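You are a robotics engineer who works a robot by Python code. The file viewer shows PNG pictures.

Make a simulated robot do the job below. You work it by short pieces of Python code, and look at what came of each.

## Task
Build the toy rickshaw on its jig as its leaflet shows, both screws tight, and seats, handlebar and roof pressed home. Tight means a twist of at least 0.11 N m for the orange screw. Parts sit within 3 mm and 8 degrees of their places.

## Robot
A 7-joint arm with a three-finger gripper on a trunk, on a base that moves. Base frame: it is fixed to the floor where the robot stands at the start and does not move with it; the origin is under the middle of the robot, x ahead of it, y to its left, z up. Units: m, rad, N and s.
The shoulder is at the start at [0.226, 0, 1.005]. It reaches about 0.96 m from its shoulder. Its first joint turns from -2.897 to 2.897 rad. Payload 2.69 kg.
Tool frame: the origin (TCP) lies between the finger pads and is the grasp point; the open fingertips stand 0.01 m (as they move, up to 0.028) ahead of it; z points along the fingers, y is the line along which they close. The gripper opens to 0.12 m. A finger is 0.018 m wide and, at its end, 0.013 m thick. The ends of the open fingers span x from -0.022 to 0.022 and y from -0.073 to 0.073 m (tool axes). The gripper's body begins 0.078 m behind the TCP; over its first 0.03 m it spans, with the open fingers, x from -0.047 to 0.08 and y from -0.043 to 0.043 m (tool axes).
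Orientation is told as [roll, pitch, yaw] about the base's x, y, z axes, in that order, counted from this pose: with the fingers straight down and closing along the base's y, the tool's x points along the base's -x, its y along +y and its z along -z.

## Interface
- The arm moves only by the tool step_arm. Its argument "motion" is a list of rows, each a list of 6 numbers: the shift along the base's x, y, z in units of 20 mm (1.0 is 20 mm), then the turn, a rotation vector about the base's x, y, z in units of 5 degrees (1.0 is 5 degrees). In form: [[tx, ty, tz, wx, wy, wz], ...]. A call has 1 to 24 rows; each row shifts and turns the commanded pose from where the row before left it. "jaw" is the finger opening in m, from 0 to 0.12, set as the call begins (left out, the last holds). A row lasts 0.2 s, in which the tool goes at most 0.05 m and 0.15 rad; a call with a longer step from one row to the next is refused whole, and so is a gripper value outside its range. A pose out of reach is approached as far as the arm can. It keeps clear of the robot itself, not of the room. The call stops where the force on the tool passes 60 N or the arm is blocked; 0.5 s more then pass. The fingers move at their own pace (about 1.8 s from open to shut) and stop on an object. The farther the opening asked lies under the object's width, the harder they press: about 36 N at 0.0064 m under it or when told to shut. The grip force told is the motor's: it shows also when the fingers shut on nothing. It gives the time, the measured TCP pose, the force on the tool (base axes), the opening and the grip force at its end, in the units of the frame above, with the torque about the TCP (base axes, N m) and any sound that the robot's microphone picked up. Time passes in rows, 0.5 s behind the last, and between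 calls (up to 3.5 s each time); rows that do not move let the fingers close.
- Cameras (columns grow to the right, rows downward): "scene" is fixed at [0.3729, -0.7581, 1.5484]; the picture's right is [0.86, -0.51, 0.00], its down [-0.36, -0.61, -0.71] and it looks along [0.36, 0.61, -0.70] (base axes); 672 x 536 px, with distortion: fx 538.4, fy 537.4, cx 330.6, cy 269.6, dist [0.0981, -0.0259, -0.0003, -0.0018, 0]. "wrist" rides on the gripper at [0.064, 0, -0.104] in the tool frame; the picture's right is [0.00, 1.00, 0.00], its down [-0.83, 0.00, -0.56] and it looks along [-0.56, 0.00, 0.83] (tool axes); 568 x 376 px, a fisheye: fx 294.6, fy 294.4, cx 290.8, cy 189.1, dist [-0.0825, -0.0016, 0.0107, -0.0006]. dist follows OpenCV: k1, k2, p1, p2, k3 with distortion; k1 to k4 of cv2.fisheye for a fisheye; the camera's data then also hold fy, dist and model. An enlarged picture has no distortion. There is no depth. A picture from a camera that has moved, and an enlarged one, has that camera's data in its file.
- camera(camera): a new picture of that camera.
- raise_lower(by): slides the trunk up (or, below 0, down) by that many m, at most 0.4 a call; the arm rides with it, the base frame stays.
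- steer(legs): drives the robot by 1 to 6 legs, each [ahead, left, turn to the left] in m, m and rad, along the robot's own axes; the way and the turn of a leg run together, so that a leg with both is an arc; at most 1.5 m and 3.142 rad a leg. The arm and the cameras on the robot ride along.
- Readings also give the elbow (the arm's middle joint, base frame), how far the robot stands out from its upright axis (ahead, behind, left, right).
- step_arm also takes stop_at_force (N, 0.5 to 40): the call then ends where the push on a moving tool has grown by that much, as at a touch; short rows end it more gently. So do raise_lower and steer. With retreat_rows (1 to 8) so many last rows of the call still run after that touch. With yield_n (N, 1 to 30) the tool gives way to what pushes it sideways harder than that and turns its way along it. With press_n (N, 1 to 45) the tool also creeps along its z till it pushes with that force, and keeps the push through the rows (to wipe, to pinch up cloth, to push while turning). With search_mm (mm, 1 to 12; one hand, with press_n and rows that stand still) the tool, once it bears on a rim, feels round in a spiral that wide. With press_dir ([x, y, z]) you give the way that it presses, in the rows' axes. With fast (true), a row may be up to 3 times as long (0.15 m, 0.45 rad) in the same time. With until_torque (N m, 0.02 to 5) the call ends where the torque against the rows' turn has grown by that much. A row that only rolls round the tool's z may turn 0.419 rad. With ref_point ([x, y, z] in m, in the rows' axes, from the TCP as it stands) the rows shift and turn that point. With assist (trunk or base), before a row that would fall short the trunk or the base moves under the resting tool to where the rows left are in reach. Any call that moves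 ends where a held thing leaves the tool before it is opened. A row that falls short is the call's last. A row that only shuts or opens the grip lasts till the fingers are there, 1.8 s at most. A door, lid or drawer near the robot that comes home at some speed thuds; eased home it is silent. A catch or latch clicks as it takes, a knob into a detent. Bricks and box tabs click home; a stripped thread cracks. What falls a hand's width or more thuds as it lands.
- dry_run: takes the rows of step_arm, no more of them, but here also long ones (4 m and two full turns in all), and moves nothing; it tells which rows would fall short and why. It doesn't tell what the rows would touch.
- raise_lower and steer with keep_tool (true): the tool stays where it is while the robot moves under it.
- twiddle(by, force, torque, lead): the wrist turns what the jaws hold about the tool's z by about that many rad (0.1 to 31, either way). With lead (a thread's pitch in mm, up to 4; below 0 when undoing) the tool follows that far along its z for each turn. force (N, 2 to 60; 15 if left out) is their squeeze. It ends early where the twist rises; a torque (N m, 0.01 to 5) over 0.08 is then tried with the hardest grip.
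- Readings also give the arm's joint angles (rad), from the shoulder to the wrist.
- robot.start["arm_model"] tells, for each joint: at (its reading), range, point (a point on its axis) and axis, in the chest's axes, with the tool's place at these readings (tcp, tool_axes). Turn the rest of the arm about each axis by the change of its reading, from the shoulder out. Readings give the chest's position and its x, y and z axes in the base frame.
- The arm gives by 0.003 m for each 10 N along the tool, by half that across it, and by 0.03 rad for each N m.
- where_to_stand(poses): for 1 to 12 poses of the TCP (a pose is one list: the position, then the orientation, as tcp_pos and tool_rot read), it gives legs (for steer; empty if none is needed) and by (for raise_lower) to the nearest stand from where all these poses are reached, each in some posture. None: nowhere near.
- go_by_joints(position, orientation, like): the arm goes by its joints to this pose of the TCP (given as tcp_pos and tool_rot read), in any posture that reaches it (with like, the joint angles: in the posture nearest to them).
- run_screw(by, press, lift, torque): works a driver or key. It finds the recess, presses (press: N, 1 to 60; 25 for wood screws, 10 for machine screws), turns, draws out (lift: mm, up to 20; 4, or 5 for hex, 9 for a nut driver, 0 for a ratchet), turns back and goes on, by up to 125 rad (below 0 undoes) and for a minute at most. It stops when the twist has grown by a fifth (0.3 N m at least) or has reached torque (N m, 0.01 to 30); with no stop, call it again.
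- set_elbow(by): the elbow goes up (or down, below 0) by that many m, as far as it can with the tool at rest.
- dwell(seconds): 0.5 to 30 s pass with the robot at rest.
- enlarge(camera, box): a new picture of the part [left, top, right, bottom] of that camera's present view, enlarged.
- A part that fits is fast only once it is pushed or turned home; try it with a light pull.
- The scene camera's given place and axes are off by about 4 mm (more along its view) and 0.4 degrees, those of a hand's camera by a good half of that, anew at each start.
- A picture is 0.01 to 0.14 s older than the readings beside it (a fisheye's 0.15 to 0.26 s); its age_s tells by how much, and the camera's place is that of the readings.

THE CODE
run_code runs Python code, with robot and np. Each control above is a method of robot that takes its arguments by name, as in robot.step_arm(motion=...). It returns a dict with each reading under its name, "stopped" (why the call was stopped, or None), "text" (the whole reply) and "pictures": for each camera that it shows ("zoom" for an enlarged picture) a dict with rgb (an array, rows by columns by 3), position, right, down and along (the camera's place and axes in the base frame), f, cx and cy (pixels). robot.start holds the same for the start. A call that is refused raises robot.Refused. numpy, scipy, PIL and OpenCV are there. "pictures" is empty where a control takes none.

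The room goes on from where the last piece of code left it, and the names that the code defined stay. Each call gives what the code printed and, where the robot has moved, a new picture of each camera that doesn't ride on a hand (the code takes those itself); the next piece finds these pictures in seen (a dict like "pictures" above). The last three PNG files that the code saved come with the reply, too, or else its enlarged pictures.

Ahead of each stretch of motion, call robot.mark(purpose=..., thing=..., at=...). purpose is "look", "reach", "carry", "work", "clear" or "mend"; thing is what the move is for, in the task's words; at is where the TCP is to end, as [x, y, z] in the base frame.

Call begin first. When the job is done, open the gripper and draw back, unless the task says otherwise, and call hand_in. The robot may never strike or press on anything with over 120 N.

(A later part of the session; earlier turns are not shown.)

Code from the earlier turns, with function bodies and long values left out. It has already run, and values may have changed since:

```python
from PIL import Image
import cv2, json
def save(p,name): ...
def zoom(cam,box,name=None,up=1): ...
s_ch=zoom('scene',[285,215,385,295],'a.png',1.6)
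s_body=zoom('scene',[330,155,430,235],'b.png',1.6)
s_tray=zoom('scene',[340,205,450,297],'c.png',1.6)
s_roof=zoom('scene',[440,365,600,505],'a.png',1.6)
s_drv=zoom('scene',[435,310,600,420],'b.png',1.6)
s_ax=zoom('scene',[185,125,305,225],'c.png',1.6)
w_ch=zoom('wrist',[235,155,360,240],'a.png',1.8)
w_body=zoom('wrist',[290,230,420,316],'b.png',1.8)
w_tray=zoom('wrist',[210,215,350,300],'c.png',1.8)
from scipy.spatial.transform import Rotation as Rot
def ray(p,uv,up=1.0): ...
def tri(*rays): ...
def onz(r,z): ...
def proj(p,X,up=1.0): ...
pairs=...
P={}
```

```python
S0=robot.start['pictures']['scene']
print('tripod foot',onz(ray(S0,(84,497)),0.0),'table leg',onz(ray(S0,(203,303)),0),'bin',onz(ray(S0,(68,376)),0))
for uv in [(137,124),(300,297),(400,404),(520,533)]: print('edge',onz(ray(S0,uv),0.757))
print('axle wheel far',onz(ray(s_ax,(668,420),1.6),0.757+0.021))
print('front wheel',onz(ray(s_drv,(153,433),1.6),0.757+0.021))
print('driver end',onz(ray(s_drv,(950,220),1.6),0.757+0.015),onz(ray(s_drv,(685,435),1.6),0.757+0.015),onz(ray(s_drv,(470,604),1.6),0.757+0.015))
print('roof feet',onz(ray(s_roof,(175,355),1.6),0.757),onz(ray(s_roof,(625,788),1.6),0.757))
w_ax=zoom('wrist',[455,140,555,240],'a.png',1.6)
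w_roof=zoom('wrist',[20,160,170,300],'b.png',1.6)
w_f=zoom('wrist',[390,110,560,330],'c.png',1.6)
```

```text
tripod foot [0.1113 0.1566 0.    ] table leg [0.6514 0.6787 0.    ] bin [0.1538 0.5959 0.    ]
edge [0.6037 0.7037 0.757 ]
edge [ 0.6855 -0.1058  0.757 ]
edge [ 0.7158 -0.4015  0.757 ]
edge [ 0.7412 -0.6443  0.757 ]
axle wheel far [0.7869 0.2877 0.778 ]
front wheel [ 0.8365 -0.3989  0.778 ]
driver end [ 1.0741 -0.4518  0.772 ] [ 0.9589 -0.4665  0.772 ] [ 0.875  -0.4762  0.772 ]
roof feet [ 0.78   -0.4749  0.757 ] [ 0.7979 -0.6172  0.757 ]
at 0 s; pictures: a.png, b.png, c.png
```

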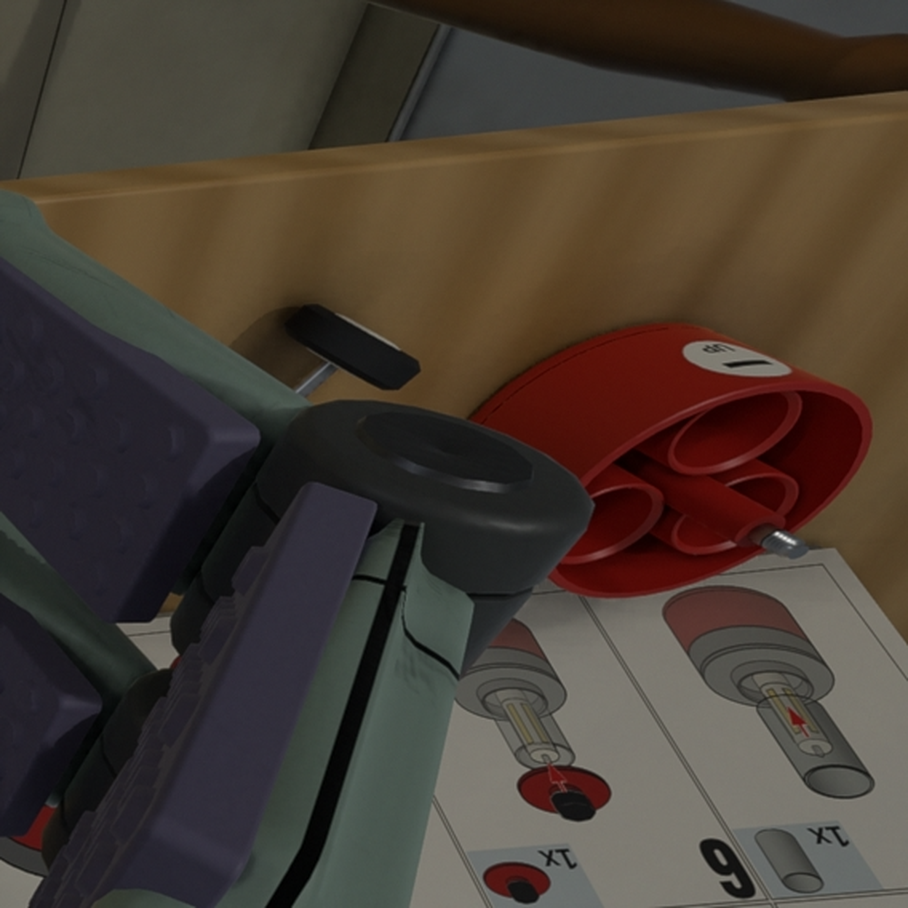

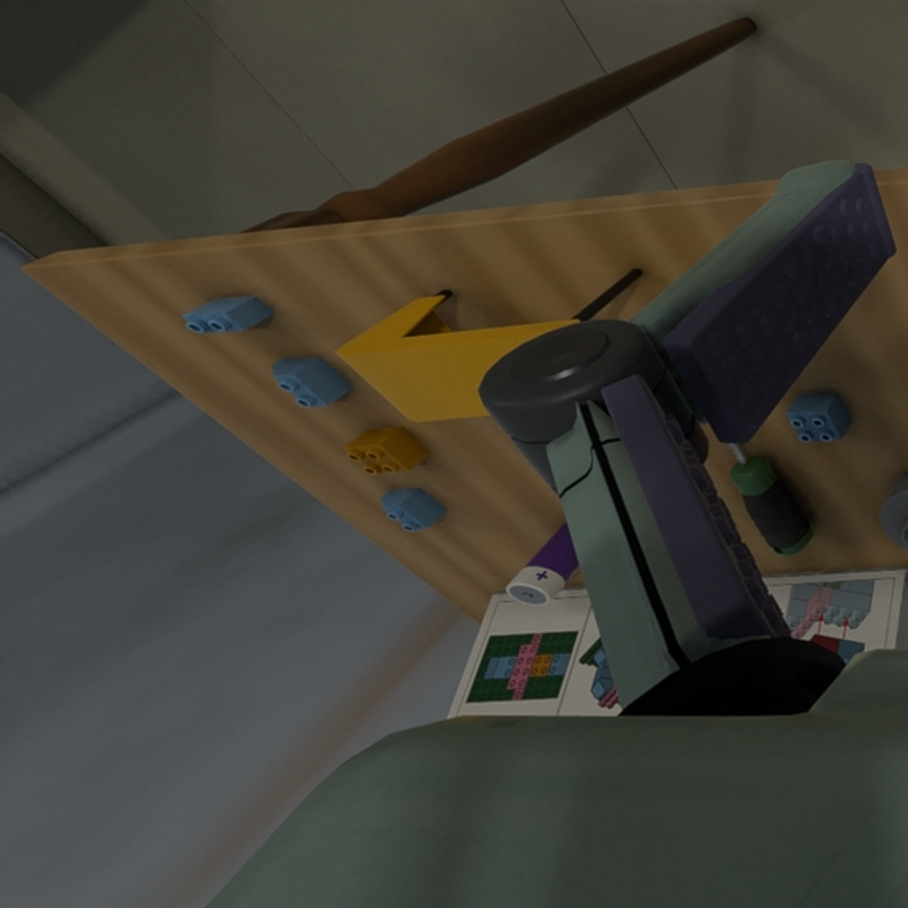

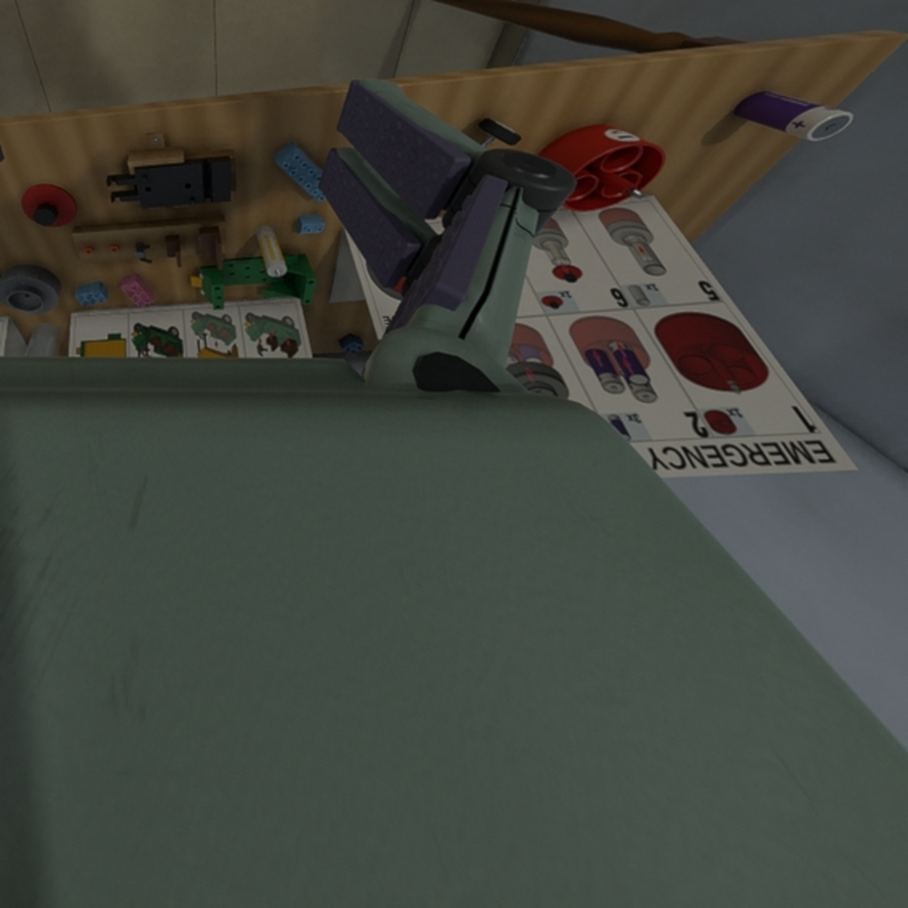

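```python
D=np.deg2rad
poses=[[0.75,0.31,0.79,0,0,D(60)],[0.78,-0.02,0.80,0,0,D(96)],[0.836,-0.399,0.81,0,0,D(96)],[0.997,0.009,0.81,0,0,D(96)],
[0.997,0.009,0.92,0,0,D(96)],[1.04,-0.456,0.785,0,0,D(7)],[0.81,-0.545,0.84,0,0,D(96)],[0.786,-0.1,1.02,0,0,D(96)],[0.918,-0.196,0.80,0,0,D(96)]]
r=robot.where_to_stand(poses=poses); print(r['text'])
AM=robot.start['arm_model']
AX=np.array(AM['axis']);AX/=np.linalg.norm(AX,axis=1)[:,None];PT=np.array(AM['point']);Q0=np.array(AM['at']);RNG=np.array(AM['range'])
R0=np.diag([-1.,1,-1])
def fk(q):
    R=np.eye(3);t=np.zeros(3);pts=[]
    for i in range(7):
        pts.append(R@PT[i]+t)
        Ri=Rot.from_rotvec(AX[i]*(q[i]-Q0[i])).as_matrix()
        t=t+R@(PT[i]-Ri@PT[i]);R=R@Ri
    return R@np.array(AM['tcp'])+t, R@np.array(AM['tool_axes']).T, np.array(pts)
def RR(rpy): return Rot.from_euler('xyz',rpy).as_matrix()@R0
def RPY(R): return Rot.from_matrix(R@R0.T).as_euler('xyz')
def Y(deg): return RR([0,0,D(deg)])
from scipy.optimize import least_squares
def ik(p,R,chest,q0,w=0.002):
    def f(q):
        a,B,_=fk(q)
        return np.r_[a+chest-p,0.3*Rot.from_matrix(B@R.T).as_rotvec(),w*(q-q0)]
    s=least_squares(f,np.clip(q0,RNG[:,0]+1e-3,RNG[:,1]-1e-3),bounds=(RNG[:,0],RNG[:,1]))
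    return s.x,np.linalg.norm(s.fun[:6])
print(fk(np.zeros(7)))
for bx,by in [(0.2,-0.1),(0.25,-0.1),(0.25,-0.15)]:
    ch=np.array([0.1257+bx,by,1.0054]);print(bx,by)
    for p in poses:
        q0=Q0.copy();q0[6]=0.5
        q,e=ik(np.array(p[:3]),RR(p[3:]),ch,q0);print(np.round(p[:3],2),np.round(q,2),round(e,4),np.round(fk(q)[2][3]+ch,2))
```

```text
legs: [[0.3, -0.225, 0.0]]
by: 0.0
(array([ 0.1001, -0.0001, -0.9554]), array([[-1.    , -0.0002,  0.0001],
       [-0.0002,  1.    ,  0.0001],
       [-0.0001,  0.0001, -1.    ]]), array([[ 0.1   ,  0.    ,  0.1   ],
       [ 0.1   ,  0.    ,  0.    ],
       [ 0.1   , -0.    , -0.108 ],
       [ 0.1353,  0.    , -0.36  ],
       [ 0.1   , -0.    , -0.4751],
       [ 0.1001, -0.0001, -0.72  ],
       [ 0.1001, -0.0001, -0.79  ]]))
0.2 -0.1
[0.75 0.31 0.79] [-1.76  1.56  1.51  1.72  1.57  1.63  2.13] 0.0 [0.39 0.26 1.  ]
[ 0.78 -0.02  0.8 ] [-1.36  1.56  1.48  2.28  1.52  1.65  0.54] 0.0 [0.54 0.24 1.01]
[ 0.84 -0.4   0.81] [-0.26  1.62  1.51  1.78  1.51  1.62 -0.05] 0.0 [ 0.78 -0.04  1.03]
[1.   0.01 0.81] [-0.92  1.6   1.5   1.46  1.54  1.64  0.92] 0.0 [0.67 0.16 1.02]
[1.   0.01 0.92] [-0.89  1.74  1.38  1.38  1.44  1.79  0.95] 0.0 [0.68 0.15 1.07]
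[ 1.04 -0.46  0.78] [0.23 1.59 1.55 0.58 1.58 1.59 2.2 ] 0.0002 [ 0.77 -0.22  1.01]
[ 0.81 -0.55  0.84] [ 0.14  1.67  1.51  1.42  1.48  1.65 -0.1 ] 0.0 [ 0.77 -0.19  1.04]
[ 0.79 -0.1   1.02] [-1.08  1.84  1.02  2.03  1.06  1.91  0.34] 0.0 [0.61 0.19 1.12]
[ 0.92 -0.2   0.8 ] [-0.71  1.59  1.51  1.8   1.54  1.62  0.37] 0.0 [0.72 0.11 1.02]
0.25 -0.1
[0.75 0.31 0.79] [-1.9   1.56  1.51  1.83  1.57  1.64  2.16] 0.0 [0.39 0.25 1.  ]
[ 0.78 -0.02  0.8 ] [-1.47  1.55  1.46  2.43  1.5   1.66  0.5 ] 0.0 [0.55 0.25 1.  ]
[ 0.84 -0.4   0.81] [-0.27  1.63  1.51  1.92  1.49  1.61 -0.19] 0.0 [ 0.83 -0.04  1.03]
[1.   0.01 0.81] [-1.04  1.6   1.49  1.68  1.54  1.65  0.83] 0.0 [0.69 0.19 1.02]
[1.   0.01 0.92] [-1.01  1.72  1.33  1.6   1.41  1.8   0.85] 0.0 [0.69 0.18 1.07]
[ 1.04 -0.46  0.78] [0.07 1.58 1.55 0.99 1.57 1.6  1.96] 0.0001 [ 0.83 -0.16  1.01]
[ 0.81 -0.55  0.84] [ 0.14  1.68  1.5   1.56  1.46  1.64 -0.24] 0.0 [ 0.82 -0.18  1.05]
[ 0.79 -0.1   1.02] [-1.15  1.83  0.93  2.17  0.97  1.91  0.26] 0.0 [0.64 0.2  1.12]
[ 0.92 -0.2   0.8 ] [-0.78  1.59  1.51  1.98  1.52  1.62  0.26] 0.0 [0.76 0.13 1.02]
0.25 -0.15
[0.75 0.31 0.79] [-1.87  1.56  1.51  1.67  1.57  1.63  2.29] 0.0 [0.4  0.2  1.01]
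[ 0.78 -0.02  0.8 ] [-1.59  1.54  1.46  2.38  1.51  1.67  0.67] 0.0 [0.5  0.21 1.  ]
[ 0.84 -0.4   0.81] [-0.41  1.63  1.5   2.03  1.49  1.61 -0.15] 0.0 [ 0.82 -0.04  1.03]
[1.   0.01 0.81] [-1.11  1.6   1.49  1.62  1.54  1.65  0.95] 0.0 [0.67 0.16 1.02]
[1.   0.01 0.92] [-1.08  1.72  1.33  1.54  1.43  1.81  0.96] 0.0 [0.67 0.15 1.07]
[ 1.04 -0.46  0.78] [-0.08  1.58  1.55  1.15  1.57  1.6   1.95] 0.0001 [ 0.84 -0.16  1.01]
[ 0.81 -0.55  0.84] [-0.    1.69  1.49  1.72  1.44  1.63 -0.27] 0.0 [ 0.83 -0.18  1.05]
[ 0.79 -0.1   1.02] [-1.25  1.76  0.91  2.16  1.    1.98  0.37] 0.0 [0.61 0.17 1.09]
[ 0.92 -0.2   0.8 ] [-0.9   1.59  1.5   2.01  1.53  1.63  0.36] 0.0 [0.73 0.11 1.01]
at 0 s; pictures: scene
```

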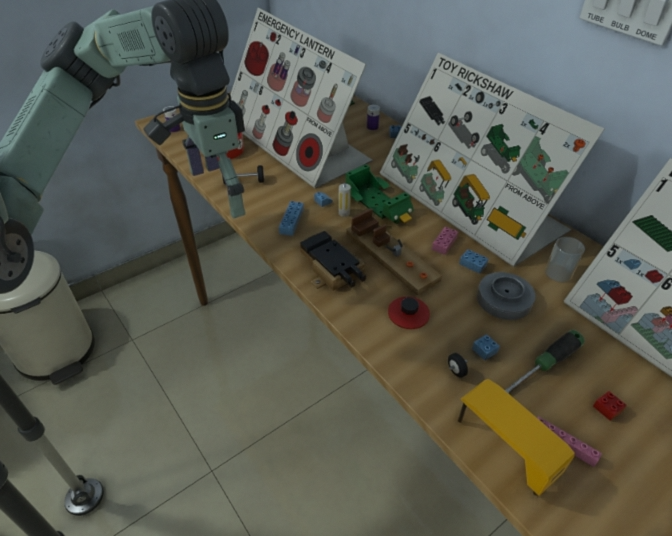

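```python
LOG=[]
def rd(r,quiet=False):
    global cur
    cur=r;LOG.append({k:v for k,v in r.items() if k!='pictures'})
    if not quiet:
        extra=[l for l in r['text'].split('\n') if not any(l.startswith(k) for k in ['t:','tcp_pos','tool_rot','force:','moment','finger_gap','grip_force','joint angles','elbow','trunk travel','robot x','stands out','chest '])]
        print('t',r['t'],'p',r['tcp_pos'],'rot',np.round(np.rad2deg(r['tool_rot']),2),'F',r['force'],'M',r['moment'],'gap',r['finger_gap'],'grip',r['grip_force'],'q',r['joint angles'],'stop:',r['stopped'],extra)
    return r
robot.mark(purpose='reach',thing='front wheel',at=[0.8185,-0.2315,1.05])
r=rd(robot.steer(legs=[[0.25,-0.15,0.0]]))
print(r['text'])
w1=robot.camera(camera='wrist')['pictures']['wrist']
Image.fromarray(w1['rgb']).resize((1136,752),Image.LANCZOS).save('a.png')
print({k:(v if k!='rgb' else v.shape) for k,v in w1.items()})
```

```text
t 2.3 p [0.8201, -0.2328, 1.048] rot [ 0.    0.06 -0.17] F [0.6, 0.0, 0.1] M [0.03, 0.0, 0.01] gap 0.1197 grip 0.0 q [-0.859, 1.894, 0.972, 1.998, 0.993, 1.934, 1.792] stop: None []
t: 2.3
tcp_pos: [0.8201, -0.2328, 1.048]
tool_rot: [0.0, 0.001, -0.003]
force: [0.6, 0.0, 0.1]
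moment: [0.03, 0.0, 0.01]
finger_gap: 0.1197
grip_force: 0.0
joint angles: [-0.859, 1.894, 0.972, 1.998, 0.993, 1.934, 1.792]
elbow: [0.7202, 0.0812, 1.1378]
trunk travel left (down, up): [-0.582, 0.031]
robot x, y, heading: [0.2546, -0.1538, -0.003]
stands out: [0.615, 0.306, 0.306, 0.306]
chest position: [0.3795, -0.1511, 1.0053]
chest axes: [[1.0, -0.0018, -0.0003], [0.0018, 1.0, 0.0001], [0.0003, -0.0001, 1.0]]
{'position': array([ 0.7564, -0.2316,  1.1527]), 'right': array([-0.0027,  1.    ,  0.0006]), 'down': array([0.8318, 0.0019, 0.5551]), 'along': array([ 0.5551,  0.0019, -0.8318]), 'f': 294.6, 'cx': 290.8, 'cy': 189.1, 'fy': 294.4, 'dist': array([-0.0825, -0.0016,  0.0107, -0.0006]), 'model': 'fisheye', 'age_s': 0.18, 'rgb': (376, 568, 3)}
at 2 s; pictures: scene, a.png
```

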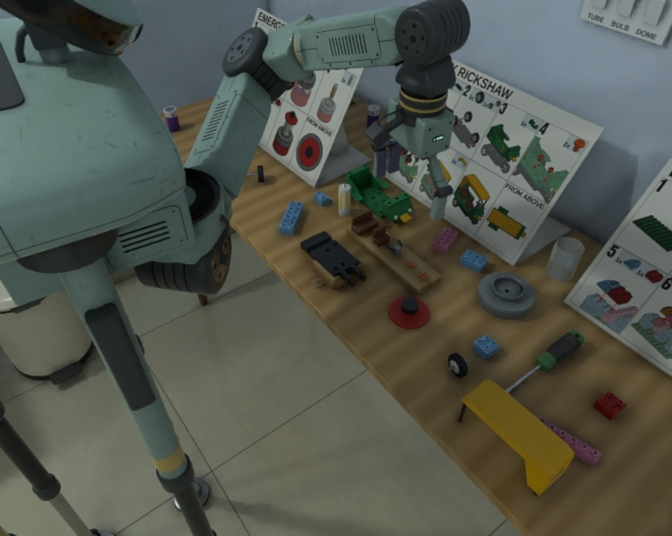

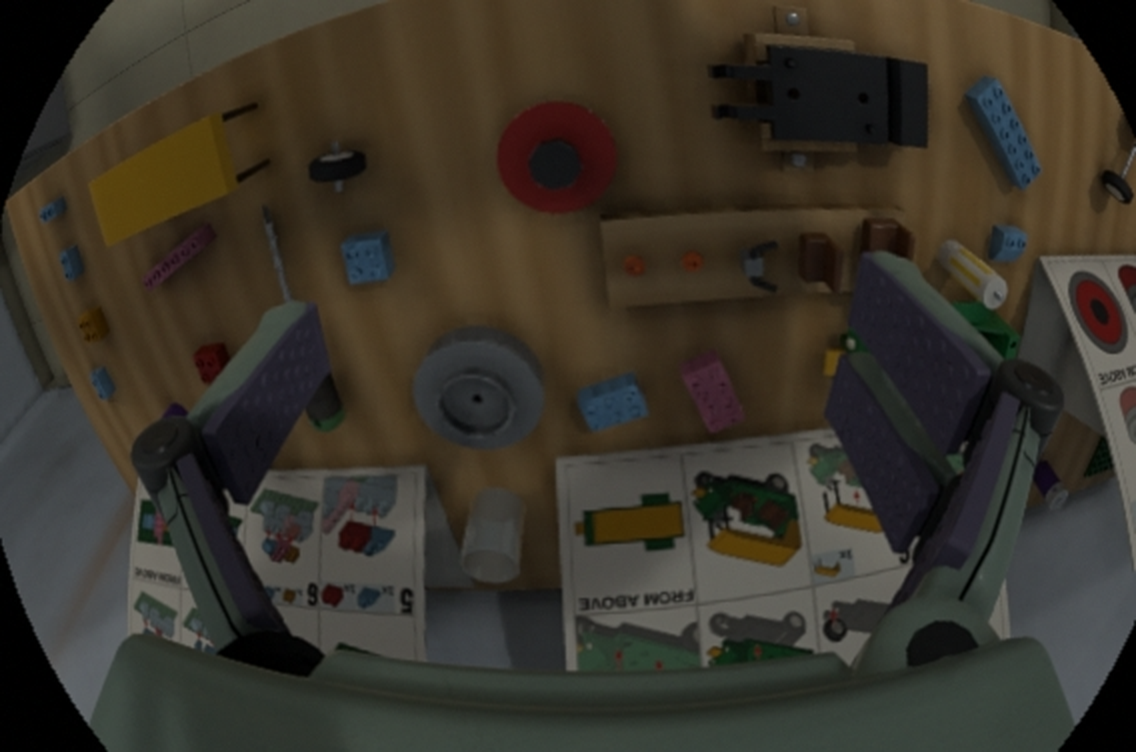

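```python
def bright(a,g=0.6):
    return (255*(a/255.)**g).astype(np.uint8)
def zoom(cam,box,name=None,up=None,g=0.65):
    r=robot.enlarge(camera=cam,box=list(map(float,box))); z=r['pictures']['zoom']
    if up is None: up=1.8 if cam=='wrist' else 1.6
    z['up']=up; z['cam']=cam; z['log']=len(LOG)-1
    if name:
        im=Image.fromarray(bright(z['rgb'],g))
        im=im.resize((int(round(im.width*up)),int(round(im.height*up))),Image.LANCZOS)
        im.save(name)
    return z
for z in (s_ch,s_body,s_tray,s_roof,s_drv,s_ax): z.update(up=1.6,cam='scene',log=-1)
for z in (w_ch,w_body,w_tray): z.update(up=1.8,cam='wrist',log=-1)
for z in (w_ax,w_roof): z.update(up=1.6,cam='wrist',log=-1)
w1_ch=zoom('wrist',[358,10,462,88],'a.png')
w1_wh=zoom('wrist',[108,50,198,140],'b.png')
w1_tray=zoom('wrist',[300,95,450,160],'c.png')
```

```text
at 2 s; pictures: a.png, b.png, c.png
```

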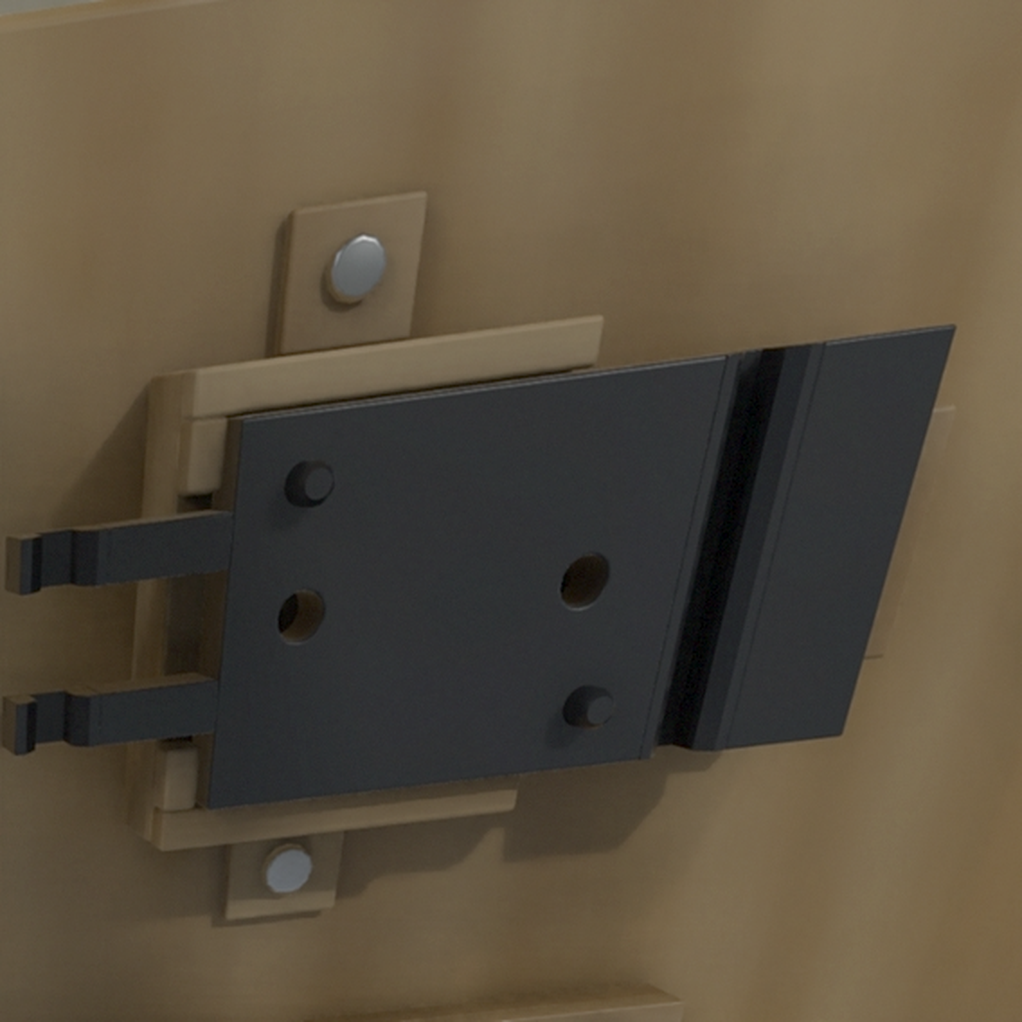

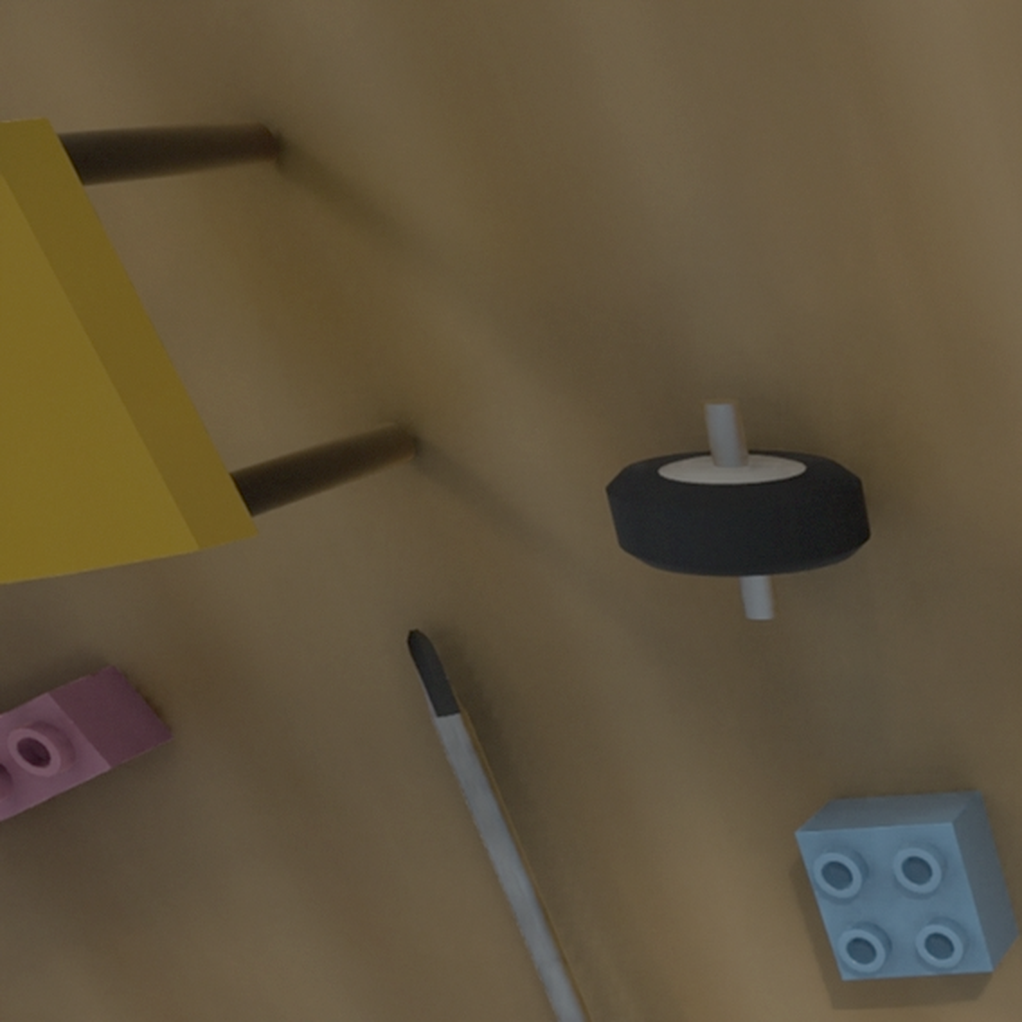

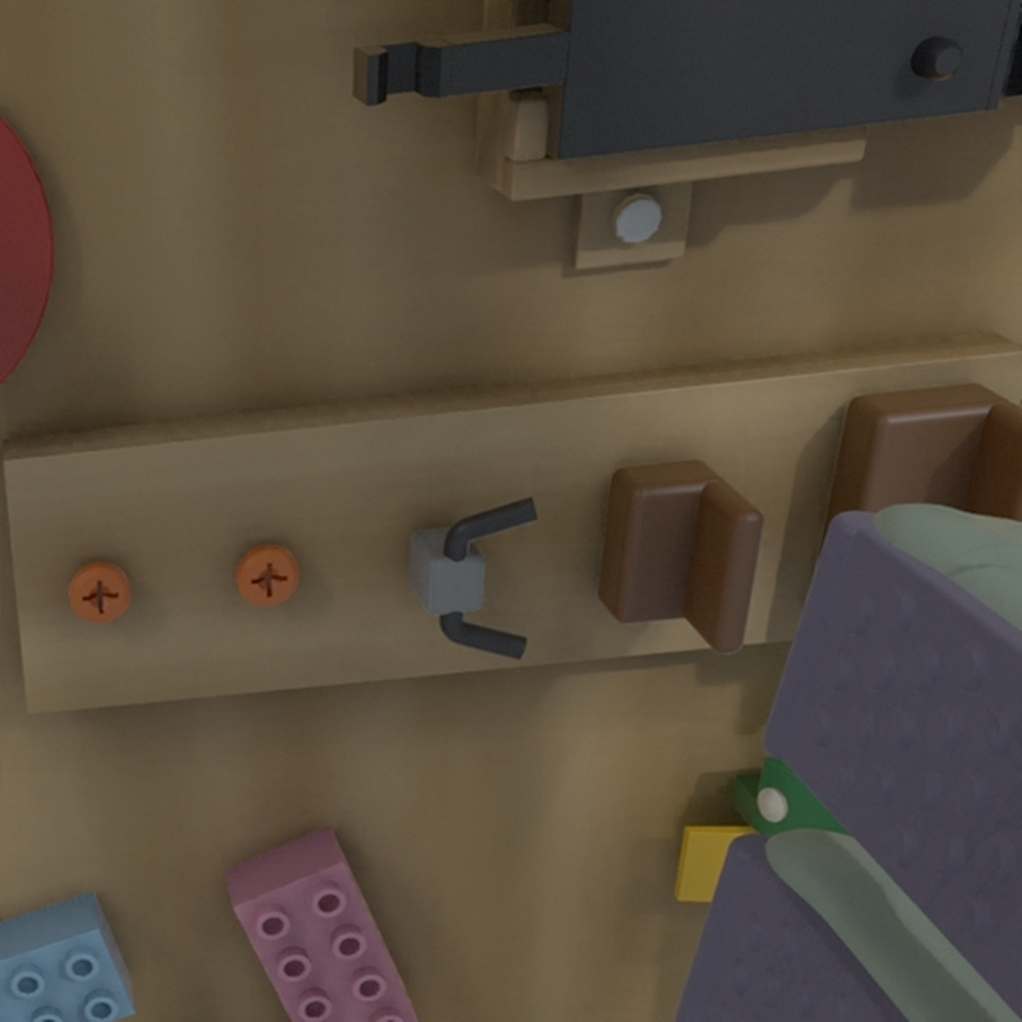

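```python
OBS={}
def ob(name,pic,uv): OBS.setdefault(name,[]).append((pic,np.array(uv,float)))
for k,((a,ua),(b,ub)) in pairs.items(): ob(k,a,ua);ob(k,b,ub)
for k,uv in {'ch_holeR':(584.5,580),'ch_holeF':(302,616.5),'ch_c_rear_near':(956,325),'ch_c_rear_far':(842,735),'ch_c_front_near':(244,419),'ch_c_front_far':(210,809),'bolt':(359,267)}.items(): ob(k,w1_ch,uv)
for k,uv in {'screw1':(269,579),'screw2':(100.5,596),'tray_c1':(4,460),'ch_c_front_far':(559,158)}.items(): ob(k,w1_tray,uv)
ob('tray_c3',w1_tray,(28,713));ob('tray_c3',s_tray,(975,662));ob('tray_c3',w_tray,(125,573))
# blue 2x2 brick studs
for k,(a,b) in {'bb1':((303,277),(919,870)),'bb2':((346,250),(940,944)),'bb3':((391,290),(862,949)),'bb4':((348,317),(837,875))}.items(): ob(k,s_drv,a);ob(k,w1_wh,b)
# pink brick studs
for k,(a,b,c) in {'pk1':((936,336),(425,717),(329,903)),'pk2':((1002,360),(379,733),(272,925)),'pk3':((965,296),(452,747),(349,945)),'pk4':((1030,320),(406,762),(293.5,966))}.items(): ob(k,s_tray,a);ob(k,w_tray,b);ob(k,w1_tray,c)
ob('fw_near',s_drv,(98,462));ob('fw_near',w1_wh,(720,403))
ob('fw_far',s_drv,(209,407));ob('fw_far',w1_wh,(760,617))
ob('roof_f1',s_roof,(175,355));ob('roof_f1',w1_wh,(270,143))
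PLANES=[['ch_holeR','ch_holeF','ch_c_rear_near','ch_c_rear_far','ch_c_front_near','ch_c_front_far'],['tray_c1','tray_c2','tray_c3'],['screw1','screw2'],['bb1','bb2','bb3','bb4','pk1','pk2','pk3','pk4'],['b_F1','b_F2','b_F3'],['b_R1','b_R2'],['b_scR','b_s1','b_s2','b_pR','b_bench2']]
CAL={'scene':np.zeros(6),'wrist':np.zeros(6),'stop':{}}
def corr(p,cal=None):
    cal=cal or CAL
    q=dict(p);M=np.stack([p['right'],p['down'],p['along']],1)
    U,_,Vt=np.linalg.svd(M);M=U@Vt
    d=cal[p['cam']]
    pos=p['position']+M@d[:3];M=M@Rot.from_rotvec(d[3:]).as_matrix()
    if p['cam']=='wrist' and p['log'] in cal['stop']:
        s=cal['stop'][p['log']];pos=pos+s[:3];M=Rot.from_rotvec(s[3:]).as_matrix()@M
    q['position']=pos;q['right'],q['down'],q['along']=M.T
    return q
def cray(p,uv): return ray(corr(p),uv,p['up'])
def cproj(p,X): return proj(corr(p),X,p['up'])
SN=[0.0005,0.001]
def BA(verbose=True):
    names=[k for k in OBS if len({(p['cam'],p['log'] if p['cam']=='wrist' else 0) for p,_ in OBS[k]})>1]
    stops=sorted({p['log'] for k in names for p,_ in OBS[k] if p['cam']=='wrist'})
    pics={}
    for i,k in enumerate(names):
        for p,uv in OBS[k]: pics.setdefault(id(p),[p,[],[]]);pics[id(p)][1].append(i);pics[id(p)][2].append(uv)
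    X0=np.array([tri(*[cray(p,uv) for p,uv in OBS[k]])[0] for k in names])
    n=12+6*len(stops)
    def un(x): return {'scene':x[:6],'wrist':x[6:12],'stop':{s:x[12+6*i:18+6*i] for i,s in enumerate(stops)}},x[n:].reshape(-1,3)
    pri=np.r_[[.004,.004,.006],[D(.4)]*3,[.0023]*3,[D(.23)]*3,([SN[0]]*3+[SN[1]]*3)*len(stops)]
    def f(x):
        cal,X=un(x);res=[x[:n]/pri]
        for p,idx,uv in pics.values(): res.append(((proj(corr(p,cal),X[idx],p['up'])-np.array(uv))/1.2).ravel())
        for pl in PLANES:
            ii=[names.index(k) for k in pl if k in names]
            if len(ii)>1: res.append((X[ii,2]-X[ii,2].mean())/0.0001)
        return np.concatenate(res)
    x0=np.r_[CAL['scene'],CAL['wrist'],np.concatenate([CAL['stop'].get(s,np.zeros(6)) for s in stops]),X0.ravel()]
    s=least_squares(f,x0,x_scale=1e-3,loss='soft_l1',f_scale=2.5)
    cal,X=un(s.x);CAL.update(cal)
    C=np.linalg.inv(s.jac.T@s.jac);sd=np.sqrt(np.diag(C))
    for i,k in enumerate(names): P[k]=X[i]
    print('cost',round(s.cost,1),'n',len(s.fun)-len(x0))
    print('scene',cal['scene']*1000,'\n  sd',sd[:6]*1000,'\nwrist',cal['wrist']*1000,'\n  sd',sd[6:12]*1000)
    for k,v in cal['stop'].items(): print('stop',k,np.round(v*1000,2))
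    for i,k in enumerate(names):
        e=[round(float(np.linalg.norm(cproj(p,X[i])[0]-uv)),1) for p,uv in OBS[k]]
        if verbose is True or max(e)>4 or (verbose and any(k.startswith(v) for v in verbose)): print(k,X[i],np.round(sd[n+3*i:n+3*i+3]*1000,1),e)
BA()
```

```text
cost 25.6 n 95
scene [-0.3121 -1.6516 -0.4078 -1.1227 -4.4116 -3.2492] 
  sd [2.5103 2.2846 3.0272 1.4253 2.2019 2.1276] 
wrist [-0.3427 -0.3052  0.3071  0.2959 -4.7382 -2.1485] 
  sd [2.0975 2.0526 2.1253 1.976  1.9965 2.0159]
stop -1 [ 0.02  0.04 -0.04  0.22  0.99 -0.44]
stop 0 [-0.02 -0.06  0.02 -0.53 -0.97  0.4 ]
ch_holeR [ 0.774  -0.0525  0.8   ] [2.4 2.3 2.4] [0.6, 0.5, 0.1]
ch_holeF [ 0.7798 -0.1028  0.8   ] [2.4 2.3 2.4] [0.5, 1.0, 0.8]
ch_c_rear_near [ 0.7366 -0.0021  0.8001] [2.4 2.4 2.4] [0.8, 1.1, 1.1]
ch_c_rear_far [0.7992 0.0051 0.8   ] [2.4 2.4 2.4] [0.3, 0.6, 0.4]
ch_c_front_near [ 0.7499 -0.12    0.8   ] [2.3 2.3 2.4] [1.2, 2.4, 0.4]
ch_c_front_far [ 0.8126 -0.113   0.8   ] [2.4 2.3 2.4] [0.6, 0.7, 1.2, 0.9]
bolt [ 0.7266 -0.095   0.7711] [2.3 2.3 2.4] [0.5, 0.2, 0.2]
b_F1 [ 0.9613 -0.0001  0.8141] [2.7 2.5 2.5] [0.4, 0.4]
b_F2 [0.9848 0.0046 0.8141] [2.8 2.6 2.5] [0.2, 0.3]
b_F3 [1.0087 0.0053 0.814 ] [2.8 2.6 2.5] [0.5, 0.5]
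b_R1 [0.9453 0.1403 0.814 ] [2.9 2.8 2.5] [0.0, 0.1]
b_R2 [0.9925 0.1458 0.814 ] [3.  2.8 2.5] [0.2, 0.2]
b_scR [0.9756 0.0815 0.7695] [2.9 2.7 2.6] [0.1, 0.1]
b_s1 [0.9677 0.0557 0.7695] [2.9 2.6 2.6] [0.1, 0.2]
b_s2 [0.9893 0.0582 0.7695] [2.9 2.7 2.6] [0.1, 0.1]
b_pR [0.996  0.0878 0.7695] [3.  2.7 2.6] [0.1, 0.1]
b_bench2 [0.9881 0.122  0.7695] [3.  2.8 2.6] [0.5, 0.9]
screw1 [ 0.9061 -0.1577  0.7869] [2.5 2.3 2.5] [0.7, 0.9, 1.0]
screw2 [ 0.9106 -0.1972  0.7869] [2.5 2.3 2.5] [0.5, 1.2, 0.9]
tray_c1 [ 0.8803 -0.2205  0.7799] [2.5 2.3 2.5] [0.6, 2.0, 1.1]
tray_c1b [ 0.8809 -0.2204  0.7653] [2.5 2.3 2.6] [0.4, 0.5]
tray_c2 [0.8546 0.0065 0.78  ] [2.6 2.5 2.5] [1.2, 1.3]
tray_c3 [ 0.9447 -0.2138  0.78  ] [2.6 2.4 2.5] [2.4, 0.5, 4.2]
bb1 [ 0.8953 -0.3808  0.7874] [2.5 2.3 2.5] [0.8, 0.4]
bb2 [ 0.9108 -0.3799  0.7874] [2.5 2.3 2.5] [0.4, 0.2]
bb3 [ 0.912  -0.3959  0.7874] [2.5 2.4 2.5] [0.7, 0.6]
bb4 [ 0.8964 -0.3971  0.7874] [2.5 2.3 2.5] [0.4, 0.3]
pk1 [ 0.997  -0.1321  0.7874] [2.7 2.5 2.5] [1.0, 0.6, 0.5]
pk2 [ 1.0046 -0.1462  0.7874] [2.8 2.4 2.5] [0.2, 1.0, 0.9]
pk3 [ 1.011  -0.1247  0.7874] [2.8 2.5 2.5] [0.2, 0.7, 0.8]
pk4 [ 1.0184 -0.1388  0.7874] [2.8 2.5 2.5] [0.9, 0.7, 1.7]
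fw_near [ 0.812  -0.3986  0.7848] [2.4 2.3 2.5] [1.1, 0.7]
fw_far [ 0.8475 -0.4002  0.7859] [2.4 2.3 2.5] [1.4, 1.0]
roof_f1 [ 0.7744 -0.4744  0.7639] [2.4 2.3 2.6] [0.1, 0.0]
at 2 s; pictures: none, as the robot has not moved
```

```python
from scipy.spatial.transform import Slerp
CMD={'p':np.array(cur['tcp_pos'],float),'R':RR(cur['tool_rot'])}
def plan(wps,v=0.04,w=0.13,blend=0.03,p0=None,Rs=None,ease=True):
    """wps: list of (p,R). rounded corners, eased ends -> list of poses"""
    ps=[CMD['p'] if p0 is None else p0]+[np.array(a[0],float) for a in wps]
    Rl=[CMD['R'] if Rs is None else Rs]
    for a in wps: Rl.append(Rl[-1] if a[1] is None else a[1])
    T=[0]
    for i in range(len(ps)-1):
        ang=np.linalg.norm(Rot.from_matrix(Rl[i+1]@Rl[i].T).as_rotvec())
        vi=wps[i][2] if len(wps[i])>2 else v
        T.append(T[-1]+max(np.linalg.norm(ps[i+1]-ps[i])/vi,ang/w,1e-6))
    T=np.array(T);ps=np.array(ps);sl=Slerp(T,Rot.from_matrix(np.array(Rl)))
    if ease and T[-1]>1.5:
        n=int(np.ceil(T[-1]+1.0));wt=np.ones(n);wt[0]=wt[-1]=0.5
    else:
        n=max(1,int(np.ceil(T[-1]-1e-6)));wt=np.ones(n)
    ts=np.minimum(np.cumsum(wt)/wt.sum()*T[-1],T[-1])
    out=[]
    for t in ts:
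        h=min(blend/v,t,T[-1]-t)
        tt=t+np.linspace(-h,h,9)
        out.append((np.array([np.interp(tt,T,ps[:,k]).mean() for k in range(3)]),sl(t).as_matrix()))
    return out
def torows(poses,p0=None,Rs=None):
    p=CMD['p'] if p0 is None else p0;R=CMD['R'] if Rs is None else Rs;rows=[]
    for a,B in poses:
        rows.append([float(x) for x in np.r_[(a-p)/0.02,Rot.from_matrix(B@R.T).as_rotvec()/D(5)]]);p,R=a,B
    return rows
def run(poses,jaw=None,hold=0,**kw):
    poses=list(poses)+[poses[-1]]*hold
    for i in range(0,len(poses),24):
        ch=poses[i:i+24];a=dict(kw)
        if jaw is not None and i==0: a['jaw']=float(jaw)
        r=rd(robot.step_arm(motion=torows(ch),**a))
        if r['stopped']:
            CMD['p']=np.array(r['tcp_pos'],float);CMD['R']=RR(r['tool_rot']);LOG[-1]['cmd']=None;return r
        CMD['p'],CMD['R']=ch[-1];LOG[-1]['cmd']=ch[-1]
    print('   meas-cmd mm',np.round((np.array(r['tcp_pos'])-CMD['p'])*1000,1),'deg',np.round(np.rad2deg(Rot.from_matrix(RR(r['tool_rot'])@CMD['R'].T).as_rotvec()),2))
    return r
def go(wps,jaw=None,v=0.04,w=0.13,blend=0.03,hold=0,ease=True,**kw):
    return run(plan(wps,v,w,blend,ease=ease),jaw,hold,**kw)
def wpic(name='w.png'):
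    p=robot.camera(camera='wrist')['pictures']['wrist'];p.update(up=2.0,cam='wrist',log=len(LOG)-1)
    if name: Image.fromarray(bright(p['rgb'],0.7)).resize((1136,752),Image.LANCZOS).save(name)
    return p
def mark(purpose,thing,at): robot.mark(purpose=purpose,thing=thing,at=[round(float(x),4) for x in at])
tgt=np.array([0.830,-0.3994,0.875])
mark('reach','front wheel',[0.830,-0.3994,0.823])
r=go([(tgt+[0,0,0.04],Y(75)),(tgt,Y(87.4))],jaw=0.035)
print(r['pictures'].keys())
w2=wpic('a.png')
```

```text
t 5.2 p [0.831, -0.3987, 0.8762] rot [ 0.11  0.17 87.66] F [-0.5, 0.1, 0.0] M [-0.02, 0.03, -0.04] gap 0.0353 grip 0.1 q [-0.445, 1.901, 1.487, 2.018, 1.236, 1.499, 0.037] stop: None ["joints allow a turn about the tool's z of: [2.967, -3.142]"]
   meas-cmd mm [1.  0.7 1.2] deg [-0.17  0.12  0.26]
dict_keys([])
at 5 s; pictures: scene, a.png
```

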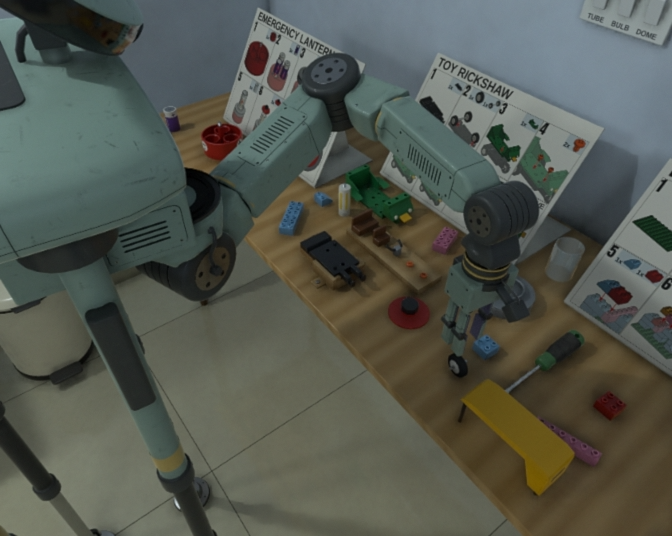

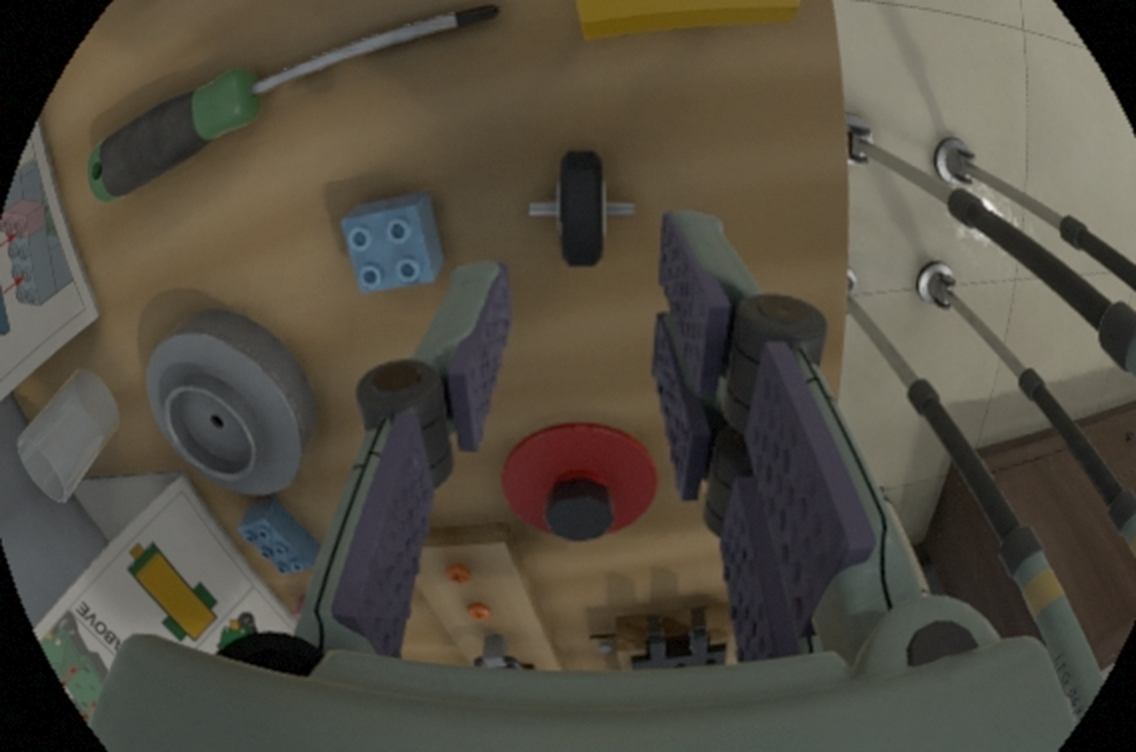

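```python
w2_wh=zoom('wrist',[165,50,365,200],'a.png')
w2_tr=zoom('wrist',[205,240,370,345],'b.png')
s2_f=zoom('scene',[415,305,520,390],'c.png')
```

```text
at 5 s; pictures: a.png, b.png, c.png
```

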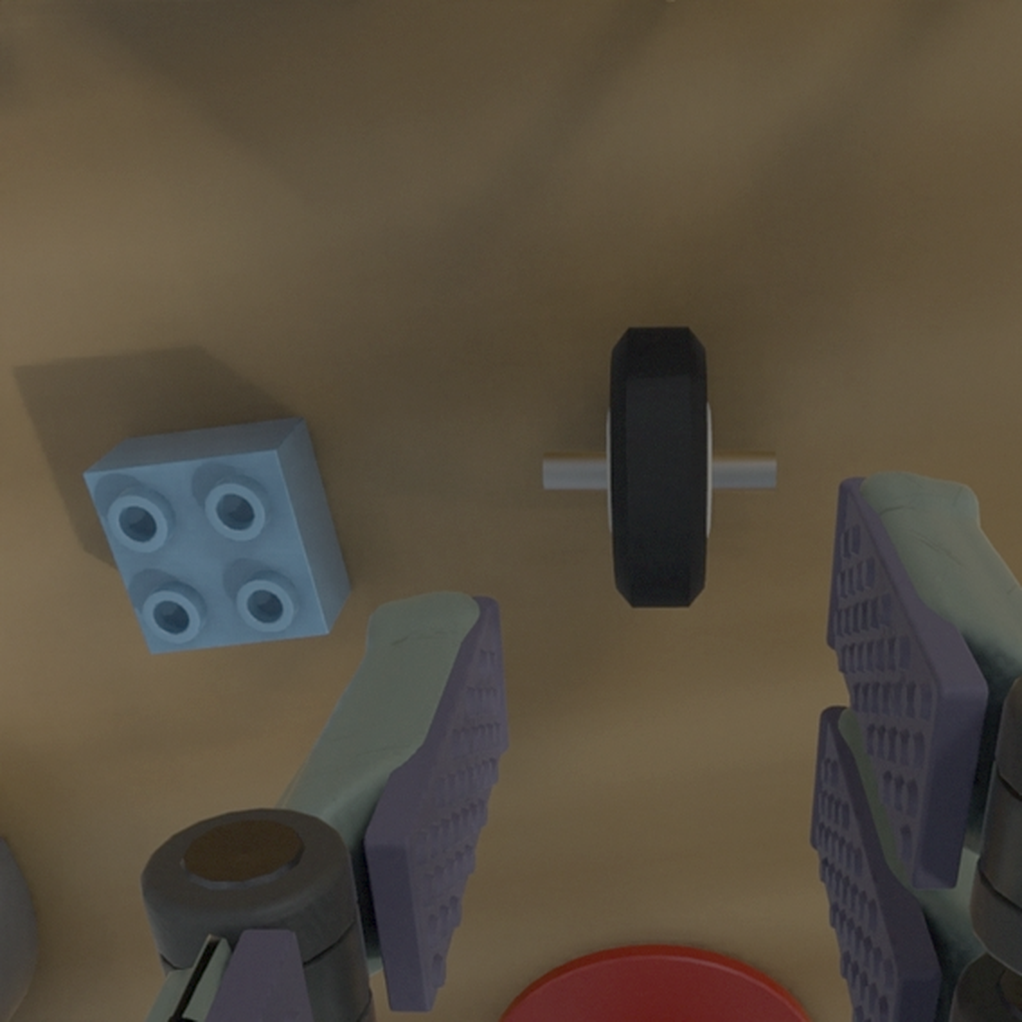

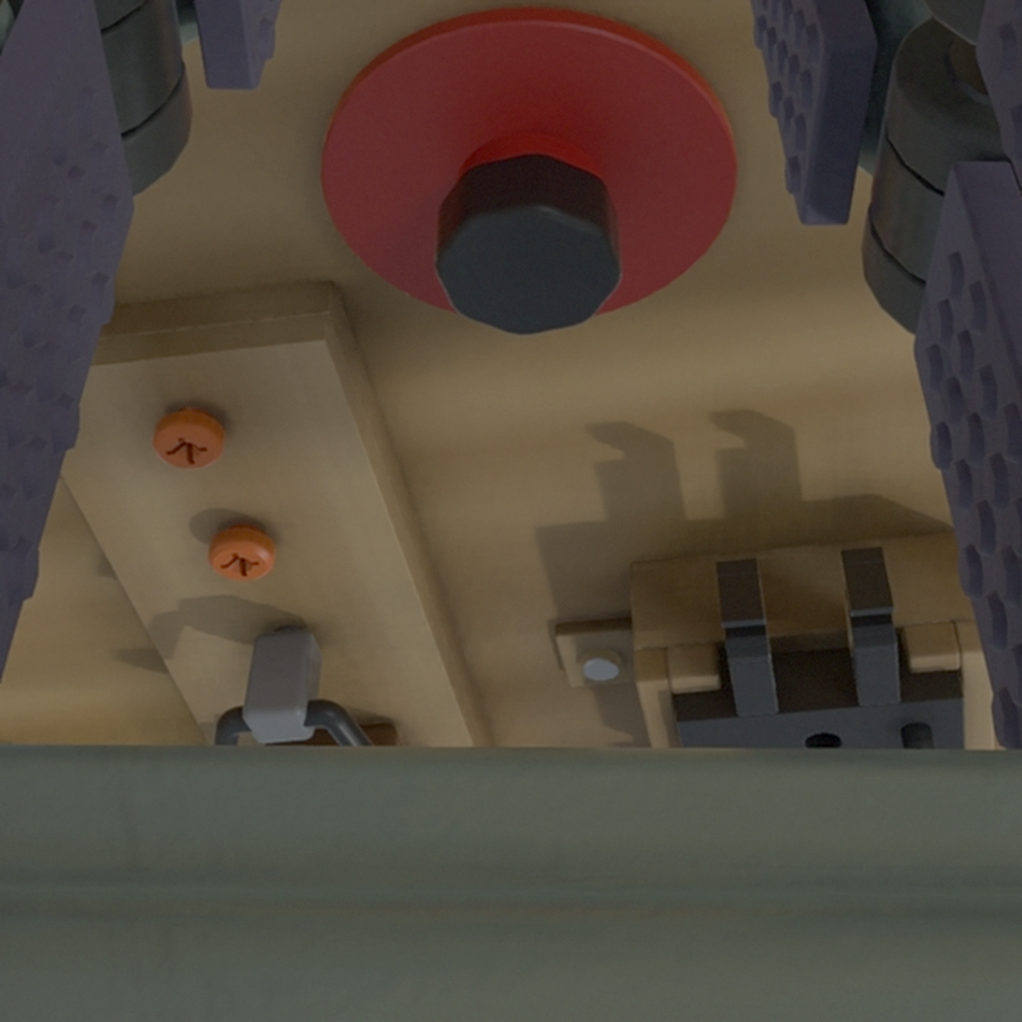

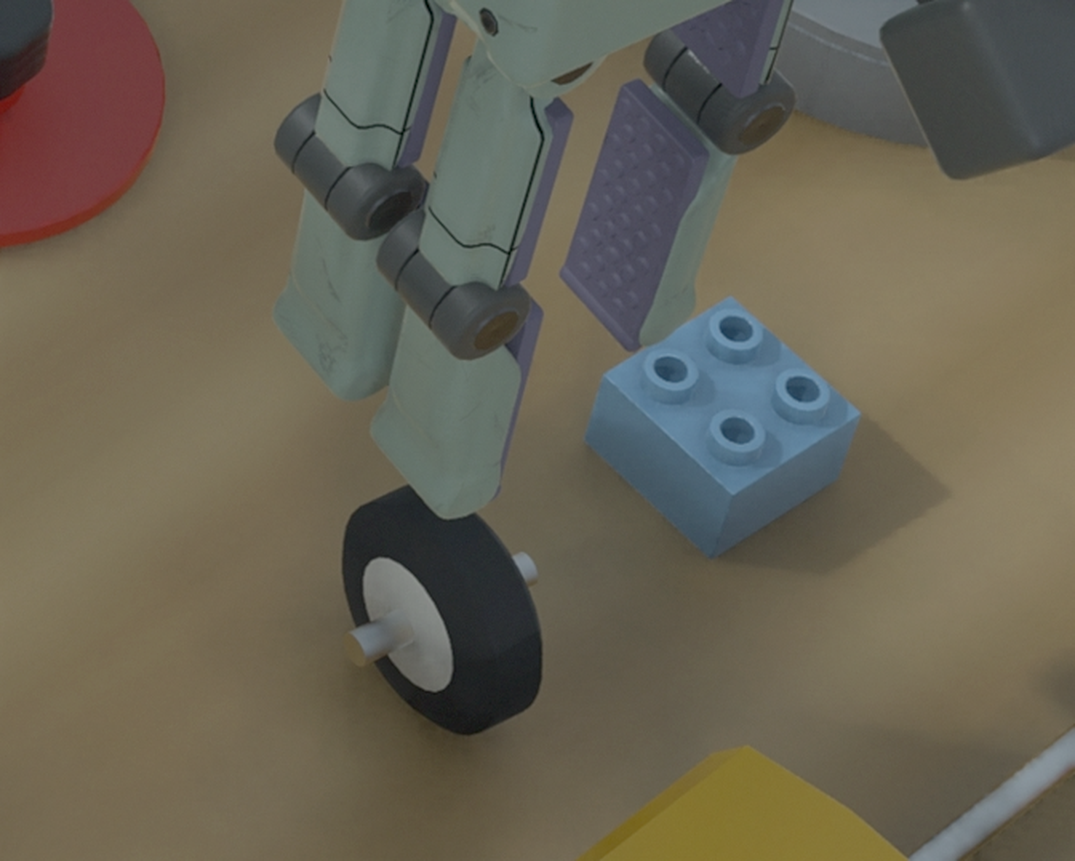

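```python
w2_d1=zoom('wrist',[40,20,145,110],'a.png')
w2_d2=zoom('wrist',[115,0,260,70],'b.png')
s2_d=zoom('scene',[495,315,600,400],'c.png')
```

```text
at 5 s; pictures: a.png, b.png, c.png
```

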